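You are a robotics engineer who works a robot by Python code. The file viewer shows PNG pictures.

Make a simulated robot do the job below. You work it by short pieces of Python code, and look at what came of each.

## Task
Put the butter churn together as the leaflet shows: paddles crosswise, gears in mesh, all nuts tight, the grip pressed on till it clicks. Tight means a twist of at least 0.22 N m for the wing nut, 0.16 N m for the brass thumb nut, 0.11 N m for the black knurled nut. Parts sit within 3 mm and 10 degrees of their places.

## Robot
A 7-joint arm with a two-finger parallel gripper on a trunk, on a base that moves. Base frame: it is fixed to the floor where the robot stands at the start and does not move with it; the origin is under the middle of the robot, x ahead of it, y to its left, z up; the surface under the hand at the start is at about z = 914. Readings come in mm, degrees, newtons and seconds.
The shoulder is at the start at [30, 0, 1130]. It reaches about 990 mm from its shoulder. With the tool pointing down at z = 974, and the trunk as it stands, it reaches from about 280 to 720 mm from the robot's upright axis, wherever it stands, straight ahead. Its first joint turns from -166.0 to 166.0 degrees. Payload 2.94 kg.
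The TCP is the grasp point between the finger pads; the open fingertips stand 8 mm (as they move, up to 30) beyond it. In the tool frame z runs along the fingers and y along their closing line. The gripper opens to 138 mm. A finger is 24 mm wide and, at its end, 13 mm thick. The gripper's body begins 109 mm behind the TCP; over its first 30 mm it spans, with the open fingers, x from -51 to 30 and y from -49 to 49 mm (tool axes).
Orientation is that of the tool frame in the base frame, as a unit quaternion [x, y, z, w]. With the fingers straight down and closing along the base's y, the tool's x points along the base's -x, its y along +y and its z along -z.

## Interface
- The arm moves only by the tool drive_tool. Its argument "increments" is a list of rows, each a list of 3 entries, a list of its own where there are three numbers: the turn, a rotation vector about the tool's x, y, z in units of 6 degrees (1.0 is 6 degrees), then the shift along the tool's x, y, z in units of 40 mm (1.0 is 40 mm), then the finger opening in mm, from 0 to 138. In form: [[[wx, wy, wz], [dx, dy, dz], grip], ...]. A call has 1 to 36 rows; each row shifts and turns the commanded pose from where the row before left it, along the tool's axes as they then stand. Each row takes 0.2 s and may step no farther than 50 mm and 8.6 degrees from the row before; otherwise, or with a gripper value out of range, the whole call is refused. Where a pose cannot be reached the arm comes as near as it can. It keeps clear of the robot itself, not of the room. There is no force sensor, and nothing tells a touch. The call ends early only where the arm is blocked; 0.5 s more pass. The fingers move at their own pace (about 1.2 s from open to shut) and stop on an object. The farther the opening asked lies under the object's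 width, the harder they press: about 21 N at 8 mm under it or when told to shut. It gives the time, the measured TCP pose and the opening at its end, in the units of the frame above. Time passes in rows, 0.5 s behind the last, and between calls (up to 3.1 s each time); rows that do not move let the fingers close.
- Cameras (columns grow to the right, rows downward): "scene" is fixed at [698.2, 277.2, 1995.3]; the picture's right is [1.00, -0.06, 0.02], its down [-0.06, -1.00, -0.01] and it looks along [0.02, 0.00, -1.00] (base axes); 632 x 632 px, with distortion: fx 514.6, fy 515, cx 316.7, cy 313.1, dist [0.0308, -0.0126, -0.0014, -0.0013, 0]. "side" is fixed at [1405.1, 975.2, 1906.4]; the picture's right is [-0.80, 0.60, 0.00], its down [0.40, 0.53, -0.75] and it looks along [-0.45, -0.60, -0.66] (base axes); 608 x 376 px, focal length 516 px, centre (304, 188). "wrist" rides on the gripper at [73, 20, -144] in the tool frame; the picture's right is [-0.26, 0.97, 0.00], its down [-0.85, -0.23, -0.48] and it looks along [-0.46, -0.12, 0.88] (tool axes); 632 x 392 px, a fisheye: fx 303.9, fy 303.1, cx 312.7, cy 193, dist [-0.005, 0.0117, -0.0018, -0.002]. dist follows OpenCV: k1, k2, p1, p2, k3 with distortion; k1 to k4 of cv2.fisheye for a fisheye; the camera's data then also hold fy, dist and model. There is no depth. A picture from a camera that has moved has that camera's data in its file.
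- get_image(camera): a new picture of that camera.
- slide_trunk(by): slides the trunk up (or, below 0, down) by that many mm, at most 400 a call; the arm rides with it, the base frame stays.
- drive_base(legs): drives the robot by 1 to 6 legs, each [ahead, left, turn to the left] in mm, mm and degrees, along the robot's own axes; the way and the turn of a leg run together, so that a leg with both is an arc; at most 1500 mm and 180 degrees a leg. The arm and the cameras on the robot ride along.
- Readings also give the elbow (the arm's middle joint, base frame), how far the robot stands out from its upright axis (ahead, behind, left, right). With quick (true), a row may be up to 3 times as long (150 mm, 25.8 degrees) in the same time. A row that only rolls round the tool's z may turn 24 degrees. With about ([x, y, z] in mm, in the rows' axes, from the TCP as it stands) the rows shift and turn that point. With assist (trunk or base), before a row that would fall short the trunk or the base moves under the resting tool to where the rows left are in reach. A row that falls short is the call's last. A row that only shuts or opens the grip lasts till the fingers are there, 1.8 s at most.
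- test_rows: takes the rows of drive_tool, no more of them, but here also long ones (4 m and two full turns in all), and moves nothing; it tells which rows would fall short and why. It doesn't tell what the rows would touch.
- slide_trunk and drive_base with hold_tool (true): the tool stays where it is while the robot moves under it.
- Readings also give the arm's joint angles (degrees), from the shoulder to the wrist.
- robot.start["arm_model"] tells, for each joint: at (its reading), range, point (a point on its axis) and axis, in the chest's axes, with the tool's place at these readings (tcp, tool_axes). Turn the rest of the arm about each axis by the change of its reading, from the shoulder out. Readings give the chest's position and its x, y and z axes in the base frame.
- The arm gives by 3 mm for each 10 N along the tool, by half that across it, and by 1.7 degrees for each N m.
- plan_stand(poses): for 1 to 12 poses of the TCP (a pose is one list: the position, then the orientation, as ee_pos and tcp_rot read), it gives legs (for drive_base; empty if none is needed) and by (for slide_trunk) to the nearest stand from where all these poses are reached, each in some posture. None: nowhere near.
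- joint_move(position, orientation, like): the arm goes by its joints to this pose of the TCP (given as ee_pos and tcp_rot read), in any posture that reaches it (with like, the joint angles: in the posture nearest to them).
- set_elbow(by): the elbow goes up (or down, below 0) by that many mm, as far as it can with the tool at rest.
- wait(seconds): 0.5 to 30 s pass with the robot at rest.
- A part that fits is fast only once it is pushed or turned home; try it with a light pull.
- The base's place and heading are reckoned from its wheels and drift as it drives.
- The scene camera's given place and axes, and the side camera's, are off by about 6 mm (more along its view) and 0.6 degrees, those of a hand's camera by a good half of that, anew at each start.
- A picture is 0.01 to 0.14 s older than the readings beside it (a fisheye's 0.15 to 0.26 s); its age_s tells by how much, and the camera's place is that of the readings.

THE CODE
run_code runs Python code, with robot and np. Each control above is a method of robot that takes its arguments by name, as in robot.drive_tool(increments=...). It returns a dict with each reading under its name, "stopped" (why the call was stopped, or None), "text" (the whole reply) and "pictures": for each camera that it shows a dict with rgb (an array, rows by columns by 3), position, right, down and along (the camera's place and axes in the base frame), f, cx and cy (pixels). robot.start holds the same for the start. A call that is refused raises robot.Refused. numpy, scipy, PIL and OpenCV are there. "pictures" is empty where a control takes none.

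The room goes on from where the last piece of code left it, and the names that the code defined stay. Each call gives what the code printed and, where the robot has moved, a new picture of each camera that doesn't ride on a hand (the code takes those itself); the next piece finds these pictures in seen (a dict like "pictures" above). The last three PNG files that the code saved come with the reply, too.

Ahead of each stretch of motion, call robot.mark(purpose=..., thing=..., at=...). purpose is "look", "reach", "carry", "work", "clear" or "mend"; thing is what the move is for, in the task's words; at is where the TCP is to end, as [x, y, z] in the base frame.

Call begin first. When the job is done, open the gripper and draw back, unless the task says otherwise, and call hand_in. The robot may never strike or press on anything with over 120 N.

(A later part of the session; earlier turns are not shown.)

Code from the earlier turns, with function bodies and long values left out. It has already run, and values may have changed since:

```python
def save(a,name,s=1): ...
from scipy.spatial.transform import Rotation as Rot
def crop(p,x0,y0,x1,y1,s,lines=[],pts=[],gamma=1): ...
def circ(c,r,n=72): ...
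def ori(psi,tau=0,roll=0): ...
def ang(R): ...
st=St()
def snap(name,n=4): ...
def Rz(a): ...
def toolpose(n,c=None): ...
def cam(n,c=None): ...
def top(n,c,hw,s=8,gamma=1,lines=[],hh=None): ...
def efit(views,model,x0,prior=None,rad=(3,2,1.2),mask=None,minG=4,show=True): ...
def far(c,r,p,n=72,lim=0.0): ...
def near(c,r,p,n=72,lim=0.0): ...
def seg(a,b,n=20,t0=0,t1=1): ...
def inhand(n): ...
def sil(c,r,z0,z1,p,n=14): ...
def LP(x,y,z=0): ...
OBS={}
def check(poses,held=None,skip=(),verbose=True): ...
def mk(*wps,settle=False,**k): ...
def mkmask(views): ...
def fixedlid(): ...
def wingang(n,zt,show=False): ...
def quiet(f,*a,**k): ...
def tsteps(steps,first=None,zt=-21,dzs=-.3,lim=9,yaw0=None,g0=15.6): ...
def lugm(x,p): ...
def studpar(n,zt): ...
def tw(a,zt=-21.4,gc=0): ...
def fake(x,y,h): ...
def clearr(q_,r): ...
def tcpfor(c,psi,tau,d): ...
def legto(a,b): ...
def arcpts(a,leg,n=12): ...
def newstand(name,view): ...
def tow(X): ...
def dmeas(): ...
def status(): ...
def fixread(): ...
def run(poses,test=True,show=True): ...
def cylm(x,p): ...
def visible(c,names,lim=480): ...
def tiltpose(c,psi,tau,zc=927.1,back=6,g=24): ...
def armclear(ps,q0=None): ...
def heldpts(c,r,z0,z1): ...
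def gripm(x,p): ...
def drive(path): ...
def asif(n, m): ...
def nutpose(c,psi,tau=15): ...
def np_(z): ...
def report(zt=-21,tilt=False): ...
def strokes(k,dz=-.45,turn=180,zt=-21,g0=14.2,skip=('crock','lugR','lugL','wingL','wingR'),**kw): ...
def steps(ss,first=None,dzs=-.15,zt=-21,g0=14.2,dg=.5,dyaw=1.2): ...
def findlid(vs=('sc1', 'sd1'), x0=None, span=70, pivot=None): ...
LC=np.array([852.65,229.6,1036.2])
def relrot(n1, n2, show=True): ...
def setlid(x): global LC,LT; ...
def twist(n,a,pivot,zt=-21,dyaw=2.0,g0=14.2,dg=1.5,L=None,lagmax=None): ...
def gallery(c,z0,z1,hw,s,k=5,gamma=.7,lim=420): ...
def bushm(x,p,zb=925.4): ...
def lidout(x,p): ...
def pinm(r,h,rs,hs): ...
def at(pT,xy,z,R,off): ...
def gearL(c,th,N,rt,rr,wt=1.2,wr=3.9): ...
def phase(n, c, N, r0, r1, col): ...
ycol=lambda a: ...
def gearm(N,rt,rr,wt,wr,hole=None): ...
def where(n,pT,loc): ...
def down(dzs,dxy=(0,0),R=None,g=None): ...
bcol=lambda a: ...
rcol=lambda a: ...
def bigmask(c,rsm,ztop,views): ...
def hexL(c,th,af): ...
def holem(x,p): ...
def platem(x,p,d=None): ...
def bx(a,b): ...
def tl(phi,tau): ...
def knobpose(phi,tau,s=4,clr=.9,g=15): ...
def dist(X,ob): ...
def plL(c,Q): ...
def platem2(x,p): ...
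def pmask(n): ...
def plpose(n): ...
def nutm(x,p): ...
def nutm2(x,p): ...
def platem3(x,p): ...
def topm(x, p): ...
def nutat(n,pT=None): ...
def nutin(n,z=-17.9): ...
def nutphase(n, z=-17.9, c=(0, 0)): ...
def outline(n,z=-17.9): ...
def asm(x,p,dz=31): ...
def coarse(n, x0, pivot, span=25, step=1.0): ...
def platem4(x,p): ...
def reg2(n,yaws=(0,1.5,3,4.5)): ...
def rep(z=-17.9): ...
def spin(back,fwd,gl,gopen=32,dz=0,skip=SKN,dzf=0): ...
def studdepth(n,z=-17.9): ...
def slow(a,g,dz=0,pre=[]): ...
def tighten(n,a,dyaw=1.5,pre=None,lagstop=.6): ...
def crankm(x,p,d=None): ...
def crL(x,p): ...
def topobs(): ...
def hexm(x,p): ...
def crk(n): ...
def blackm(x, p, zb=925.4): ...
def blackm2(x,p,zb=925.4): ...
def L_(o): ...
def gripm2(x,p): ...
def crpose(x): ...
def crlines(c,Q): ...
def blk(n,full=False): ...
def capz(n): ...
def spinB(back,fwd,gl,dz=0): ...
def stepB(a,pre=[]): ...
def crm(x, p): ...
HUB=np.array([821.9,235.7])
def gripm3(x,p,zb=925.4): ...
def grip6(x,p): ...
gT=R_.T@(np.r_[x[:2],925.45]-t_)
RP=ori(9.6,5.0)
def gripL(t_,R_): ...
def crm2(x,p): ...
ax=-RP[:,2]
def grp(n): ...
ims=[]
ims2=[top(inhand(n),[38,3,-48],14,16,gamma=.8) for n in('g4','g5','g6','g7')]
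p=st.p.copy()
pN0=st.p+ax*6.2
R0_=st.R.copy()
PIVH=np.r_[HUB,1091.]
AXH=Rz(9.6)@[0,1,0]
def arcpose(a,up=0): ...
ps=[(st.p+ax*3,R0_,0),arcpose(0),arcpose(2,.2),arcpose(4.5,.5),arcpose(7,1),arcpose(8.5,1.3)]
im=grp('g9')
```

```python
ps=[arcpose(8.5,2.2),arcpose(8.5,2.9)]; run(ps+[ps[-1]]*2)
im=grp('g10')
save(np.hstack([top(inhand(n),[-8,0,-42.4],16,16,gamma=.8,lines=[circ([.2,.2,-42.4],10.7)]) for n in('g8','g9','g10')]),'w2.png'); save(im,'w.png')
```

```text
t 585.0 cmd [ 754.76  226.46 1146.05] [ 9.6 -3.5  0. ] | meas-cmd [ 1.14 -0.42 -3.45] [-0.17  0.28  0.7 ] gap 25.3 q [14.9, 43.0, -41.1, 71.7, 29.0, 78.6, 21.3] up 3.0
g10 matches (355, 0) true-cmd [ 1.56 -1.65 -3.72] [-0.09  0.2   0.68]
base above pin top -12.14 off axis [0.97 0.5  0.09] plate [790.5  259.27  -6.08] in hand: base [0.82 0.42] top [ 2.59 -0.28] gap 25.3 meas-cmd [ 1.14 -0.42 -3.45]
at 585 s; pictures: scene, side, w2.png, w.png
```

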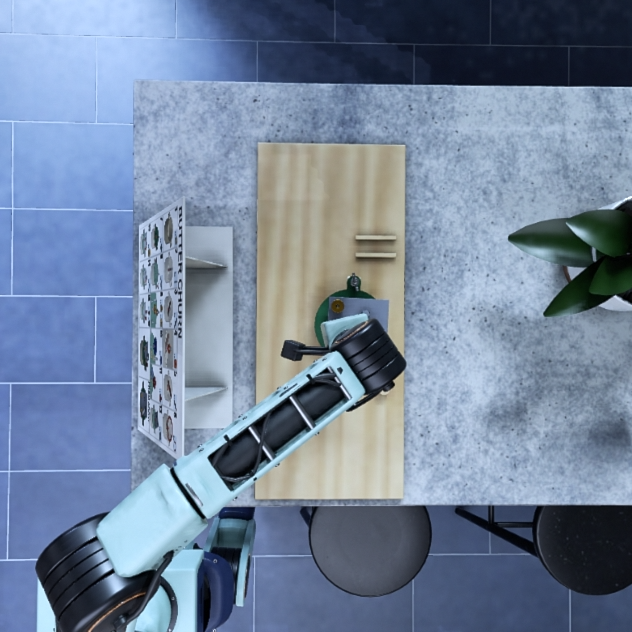

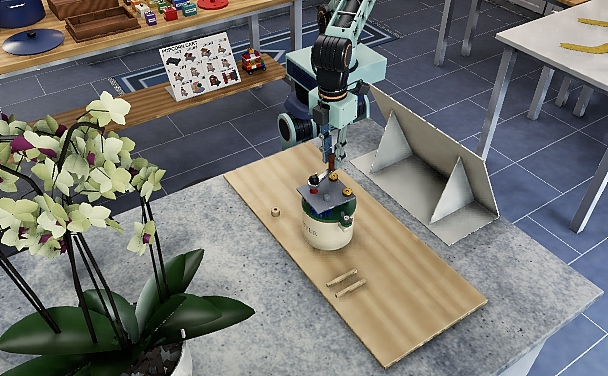

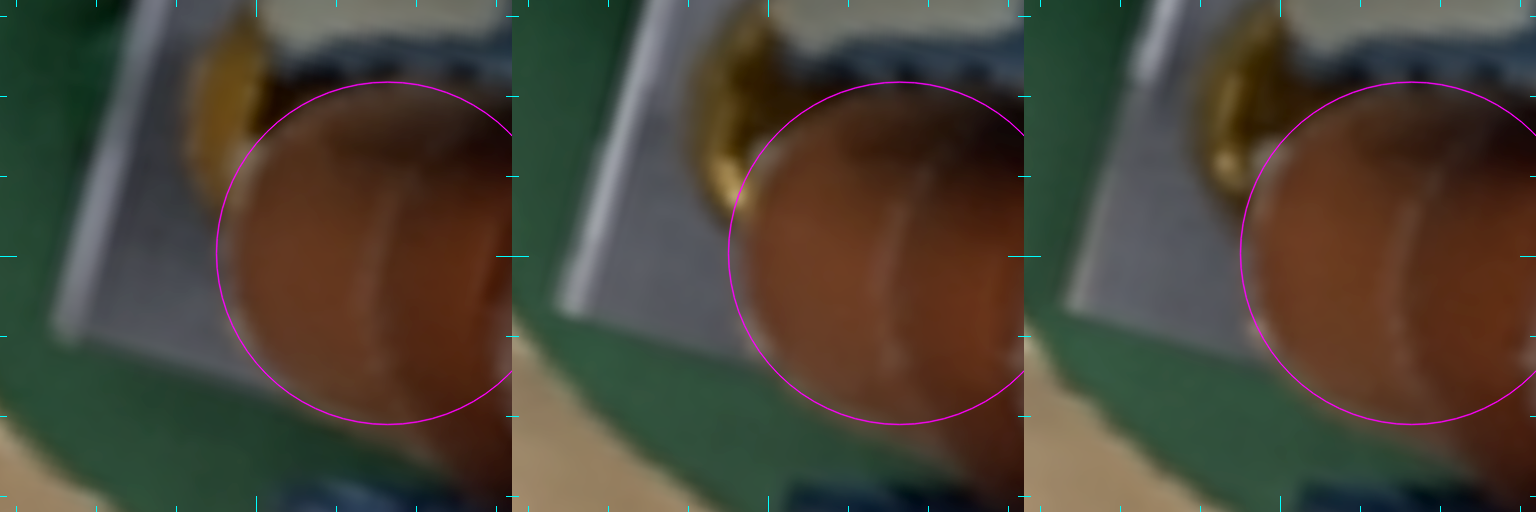

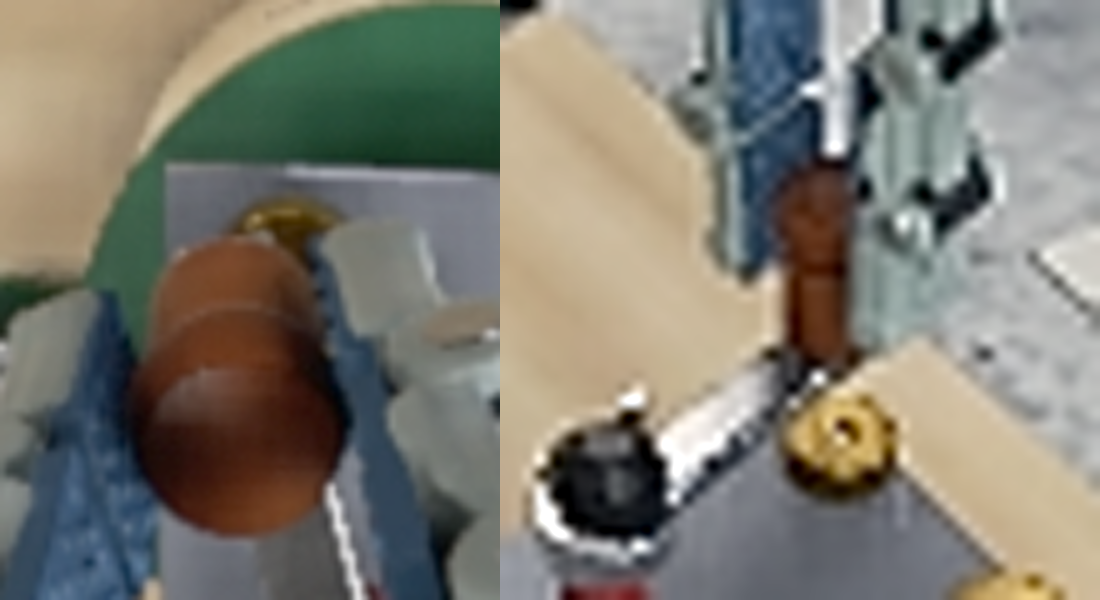

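```python
def swing(pose,a):
    Q=Rz(a); return (PIVH+Q@(pose[0]-PIVH),Q@pose[1],0)
ps=[arcpose(6.5,1.2),arcpose(3.5,.4),arcpose(.5),(pN0-ax*2.5,R0_,0),(pN0-ax*3.2,R0_,0),arcpose(0),swing(arcpose(2.2),2),swing(arcpose(2.6),5),swing(arcpose(1.8),7.3)]
run(ps+[ps[-1]]*2)
im=grp('g11')
save(np.hstack([top(inhand(n),[-8,0,-42.4],16,16,gamma=.8,lines=[circ([.2,.2,-42.4],10.7)]) for n in('g8','g10','g11')]),'w2.png'); save(im,'w.png')
```

```text
t 587.3 cmd [ 751.1   216.37 1134.89] [16.9  3.2  0. ] | meas-cmd [ 0.62 -1.74 -0.19] [-0.19  0.39  0.32] gap 25.3 q [8.9, 38.3, -43.3, 82.4, 26.0, 67.1, 14.8] up 3.0
g11 matches (348, 0) true-cmd [ 1.61 -1.29 -1.01] [-0.07  0.23  0.24]
base above pin top -20.54 off axis [ 1.43 -8.16  0.  ] plate [790.12 259.14  -5.85] in hand: base [ 0.85 -0.71] top [ 2.57 -0.27] gap 25.3 meas-cmd [ 0.62 -1.74 -0.19]
at 587 s; pictures: scene, side, w2.png, w.png
```

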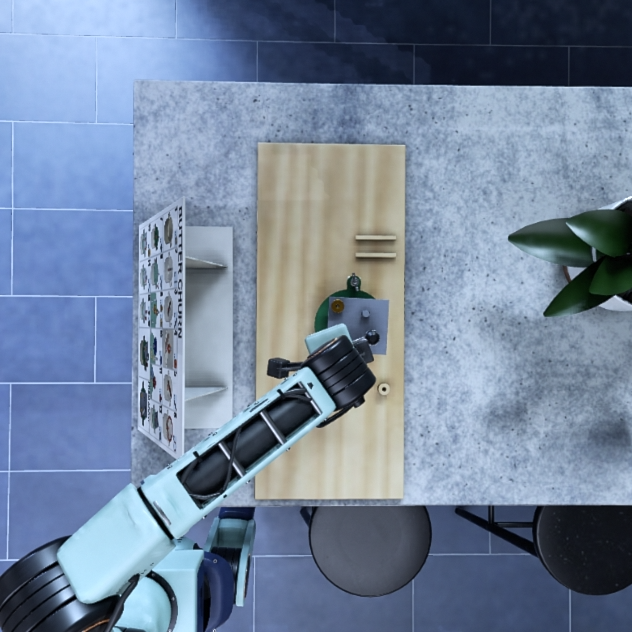

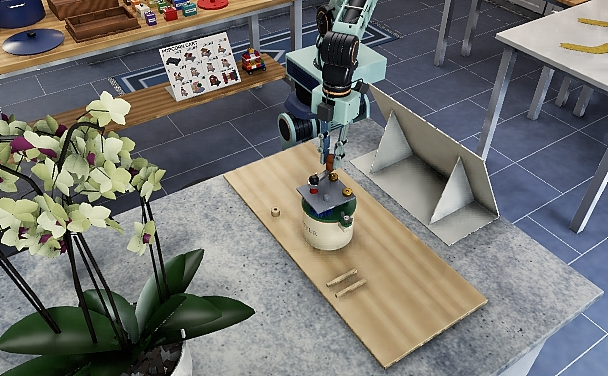

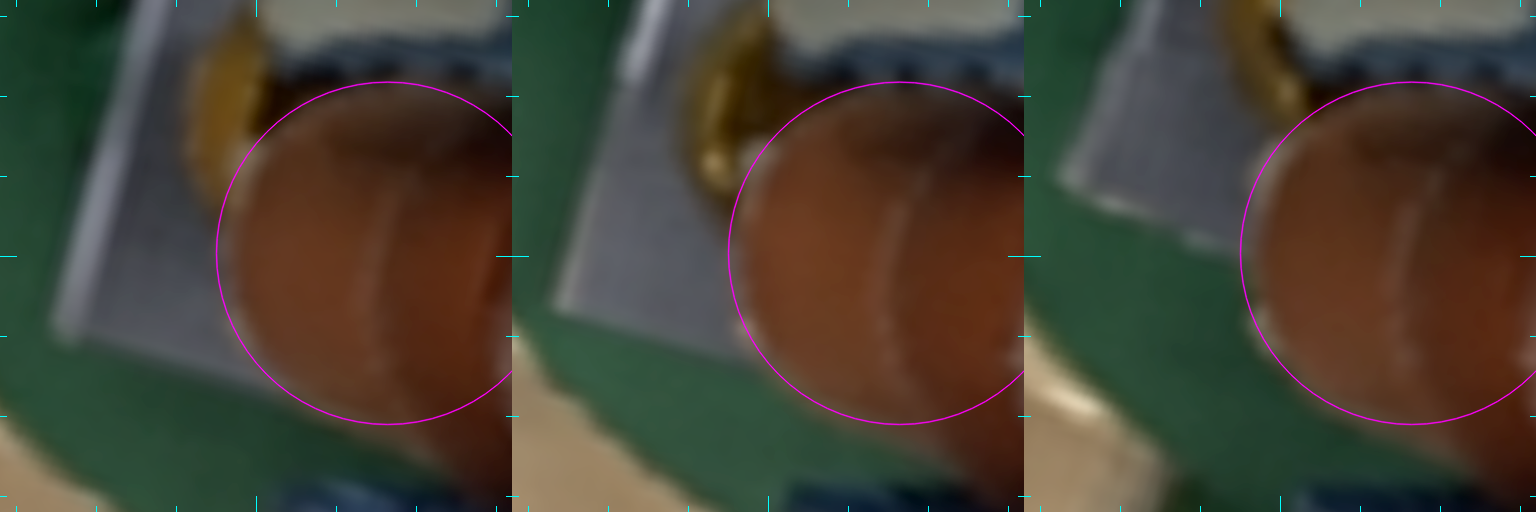

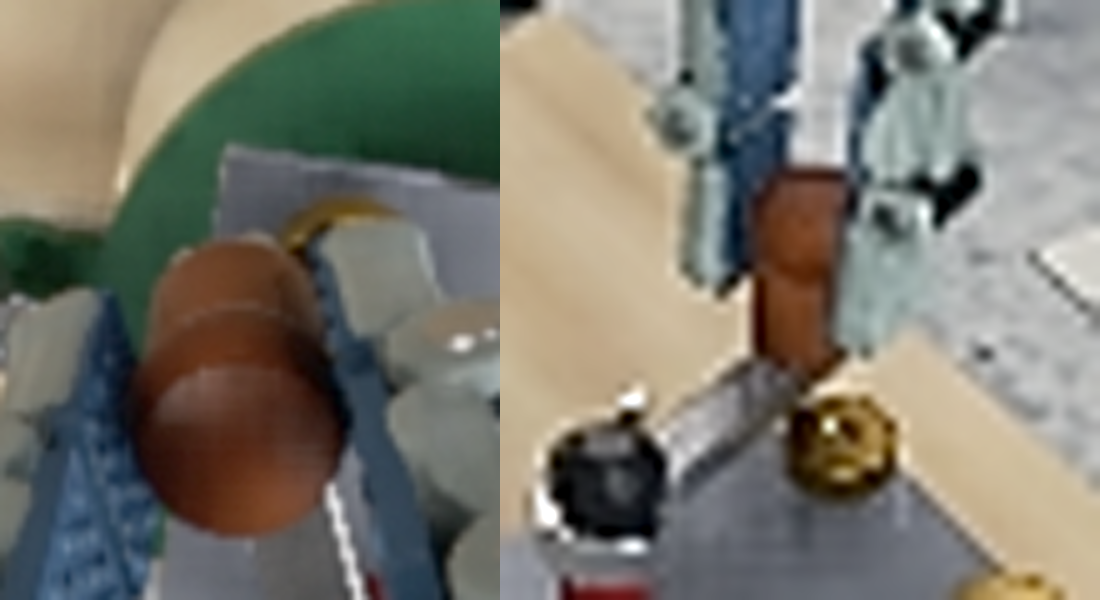

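```python
t_,R_=toolpose('g11'); gb=t_+R_@(gT-[0,0,2]); OBS['gripon']=(*(gb-R_[:,2]*30)[:2],12.6,gb[2]+38.5); OBS.pop('cpin',None)
CP2=gb[:2]
for i,s in enumerate(np.linspace(.25,1.05,7)): OBS['arm%d'%i]=(*(HUB+s*(CP2-HUB)),7,1096.3-5*s)
pE=np.array([695,105,1195.])
robot.mark(purpose='clear',thing='grip',at=pE.tolist())
run([(st.p.copy(),st.R.copy(),44)],test=False)
W=[(st.p-st.R[:,2]*48,st.R,44),([735,185,1205],ori(26,7),44),(pE,ori(48,16),70)]
ps=mk(*W,settle=True,v=36); ps+=[ps[-1]]; assert armclear(ps)>100 and check(ps,skip=('board',))>4; run(ps)
snap('fin'); reg2('fin',(0,)); fixedlid()
save(crop(cam('fin'),0,0,632,392,2,gamma=.8),'w.png')
save(np.hstack([crop(cam('sc1'),300,262,400,387,6,gamma=.8),crop(cam('sd1'),285,140,385,265,6,gamma=.8)]),'w2.png')
```

```text
t 588.1 cmd [ 751.1   216.37 1134.89] [16.9  3.2  0. ] | meas-cmd [ 0.62 -1.84 -0.19] [-0.19  0.39  0.32] gap 43.5 q [8.9, 38.3, -43.3, 82.4, 26.0, 67.1, 14.8] up 3.0
arm axis to leaflet 262.0 max reach 590 end q [ -5.   2. -48. 116.   4.  46.  -6.]
clearance: gripon 8.0@1, arm4 26.0@1, arm5 26.0@1, arm6 26.2@1, arm3 27.9@1, arm2 31.9@1 of 10
t 590.3 cmd [ 695.  105. 1195.] [48. 16.  0.] | meas-cmd [ 2.45 -1.84 -1.  ] [0.18 0.05 0.77] gap 69.7 q [-2.5, 2.2, -45.9, 116.3, 4.2, 46.2, -7.3] up 3.0
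fin cam in cmd tool [  72.79   22.6  -144.15]
fin matches (323, 0) true-cmd [ 3.06 -2.68 -0.32] [ 0.19 -0.05  0.68]
scene noise 1.1190626280586948
side noise 1.0839470959497335
at 590 s; pictures: scene, side, w.png, w2.png
```

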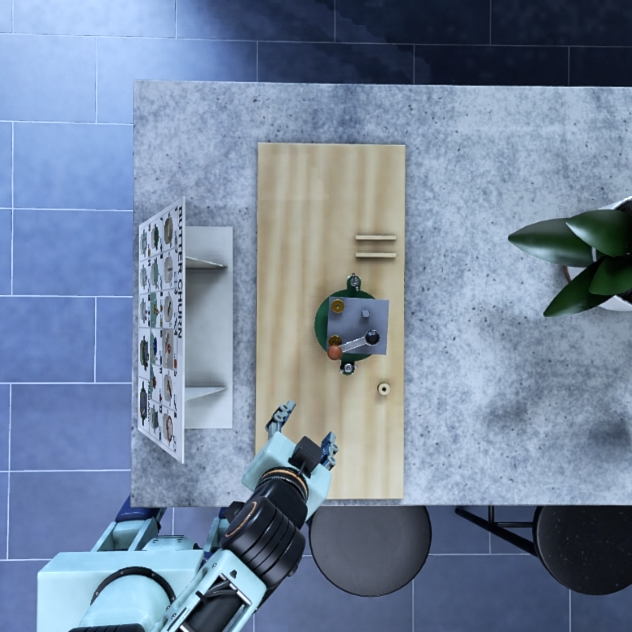

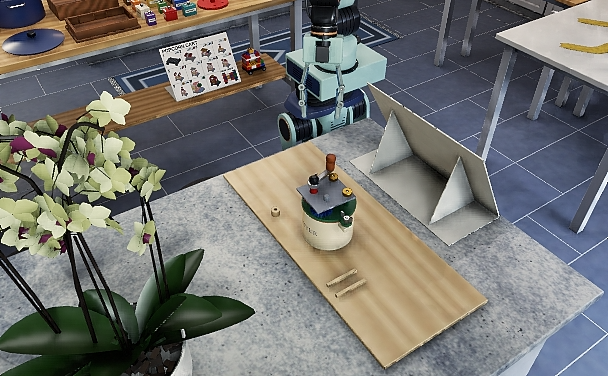

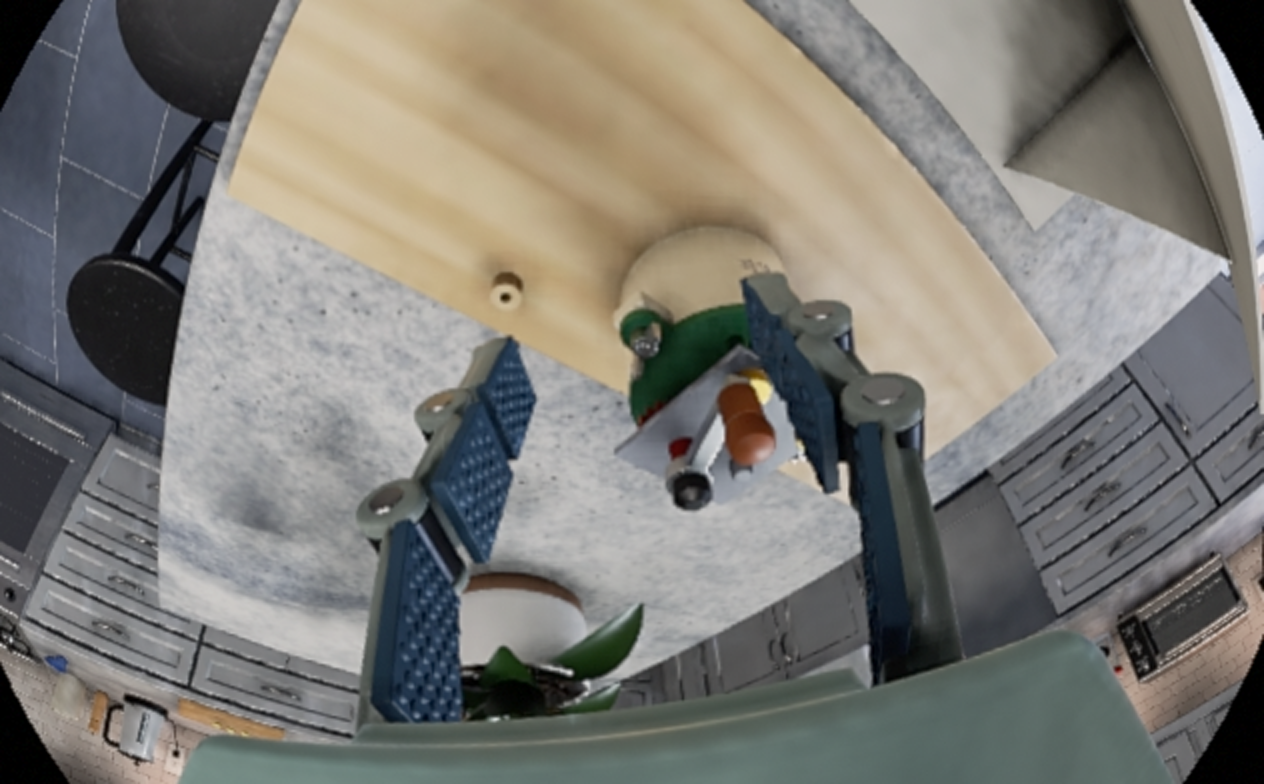

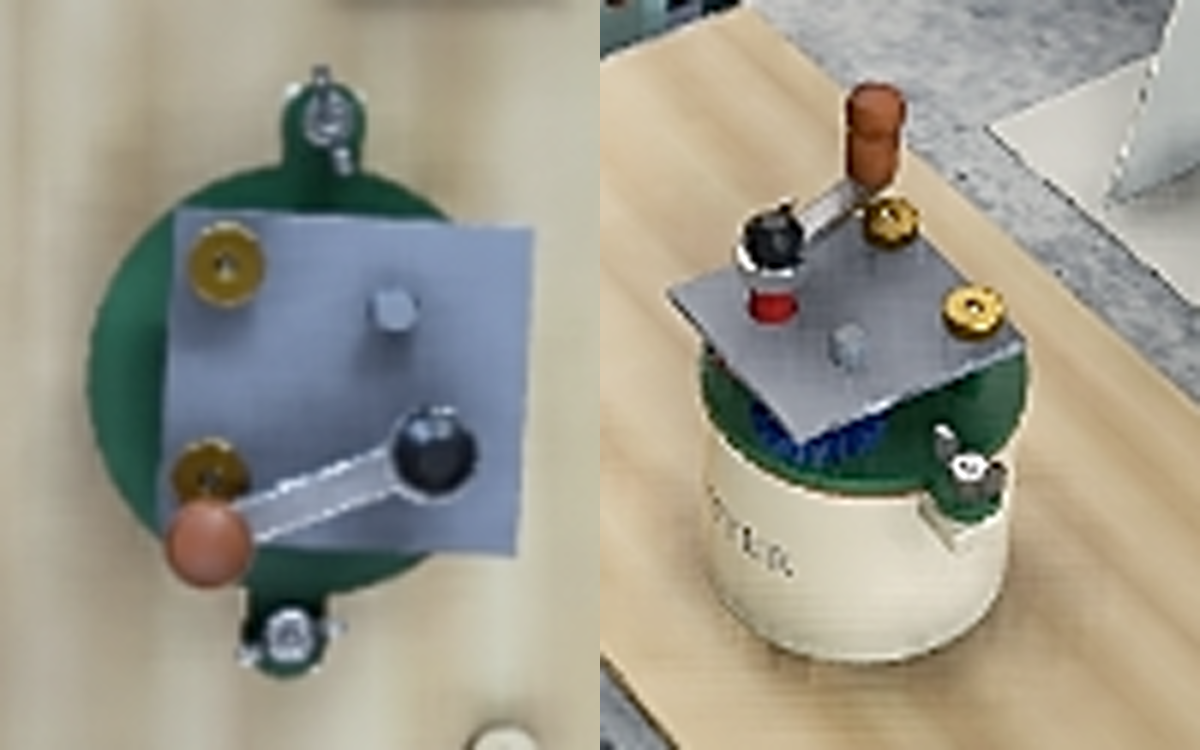

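```python
def finm(x,p):
    # x: yaw, lean, grip's gap above the arm, hub x, hub y
    Q=Rz(x[0])@Rot.from_euler('y',x[1],degrees=True).as_matrix(); c=np.array([x[3],x[4],1086.2+8.8*np.sin(np.radians(x[1]))]); pl=dict(position=Q.T@(p['position']-c)); w=6.9; zb=10.4+x[2]
    o=[seg([18,s*w,(5.3 if s*pl['position'][1]>w else 10)],[52,s*w,(5.3 if s*pl['position'][1]>w else 10)],16) for s in(1,-1)]
    if np.hypot(*(pl['position'][:2]-[70.4,0]))/pl['position'][2]>.3:
        o+=sil([70.4,0],10.85,zb+3,zb+17,pl,8)+[near(np.array([70.4,0,zb+.3]),10.7,pl,48,.3),far(np.array([70.4,0,zb+35.9]),10.6,pl,48,.5)]
    else: o+=[circ([70.4,0,zb+30.1],12.55,40)]
    return [(l[0]@Q.T+c,l[1]) if isinstance(l,tuple) else l@Q.T+c for l in o]
vs=['fin','sc1','sd1']
xf=efit(vs,finm,[196.5,5,0,822,235.7],prior=[3,3,3,.7,.7],mask=mkmask(vs),show=False); print('crank yaw, lean, grip gap',xf)
print('lid',efit(vs,topm,[790.9,258.7,1036.5,-7.5,0,0],prior=[2,2,1,2,1,1],mask=mkmask(vs),show=False))
print('plate',efit(vs,platem4,[791.2,258.8,1068.2,-6.1,0,0],prior=[2,2,1,2,1,1],mask=mkmask(vs),show=False))
for nm,s in(('L',32),('R',-32)):
    v_=visible(LP(-30,s,43),['y1','y7','z3','z7','z13','z20','g3','g4','g9'],400); print(nm,v_,efit(v_,nutm2,np.r_[LP(-30,s,43.2),11.8,3.1],prior=[2,2,2,.1,.2],mask=mkmask(v_),show=False)[:3]-[0,0,LC[2]])
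save(np.hstack([crop(cam('fin'),300,150,410,265,6,gamma=.8,lines=L_(finm(xf,cam('fin')))),crop(cam('sd1'),300,148,346,194,15,gamma=.8,lines=L_(finm(xf,cam('sd1'))))]),'w.png')
```

```text
crank yaw, lean, grip gap [196.73   3.18   0.27 822.37 235.65]
lid [ 791.24  259.21 1036.1    -7.83    0.42   -0.81]
plate [ 791.38  258.54 1066.92   -6.35   -0.55    1.74]
L ['y1', 'z13', 'z20', 'y7', 'z7', 'g9', 'g4', 'g3'] [765.61 294.91  44.8 ]
R ['y1', 'z13', 'z3', 'g3'] [756.62 230.39  44.7 ]
at 590 s; pictures: w.png
```

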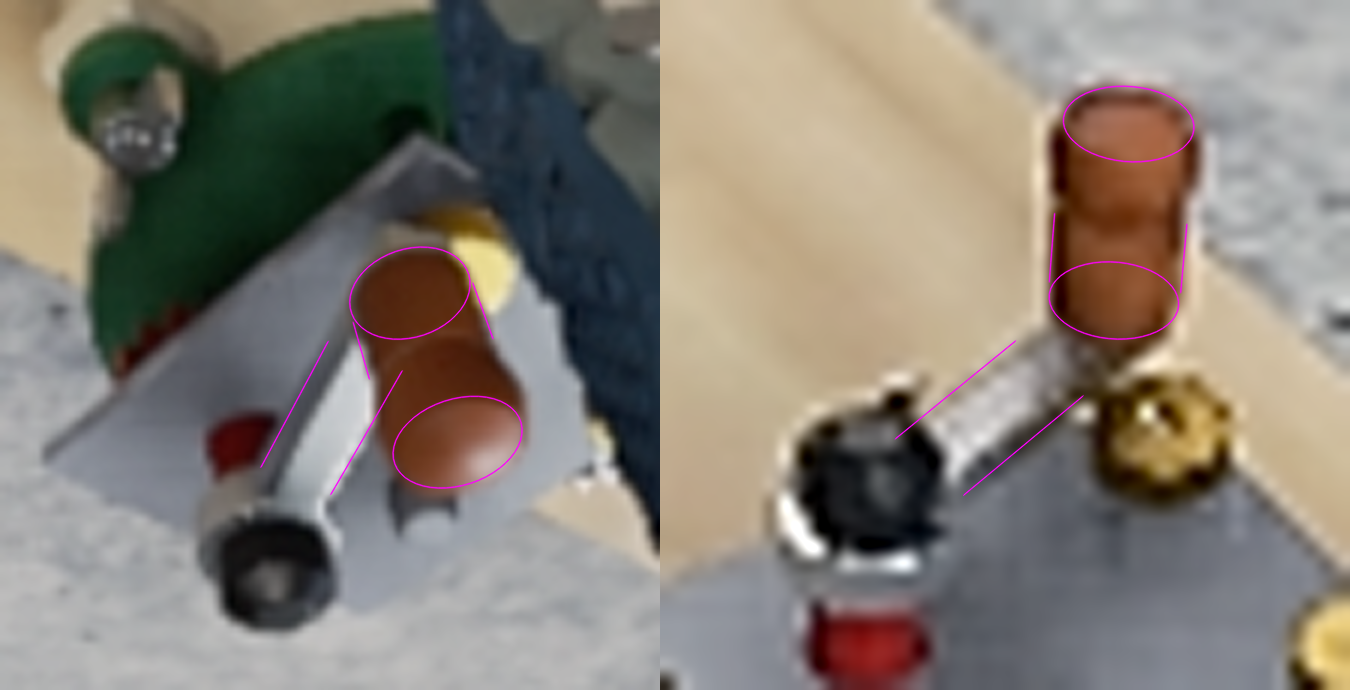

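Request:
hand_in()

```text
Handed in.
```

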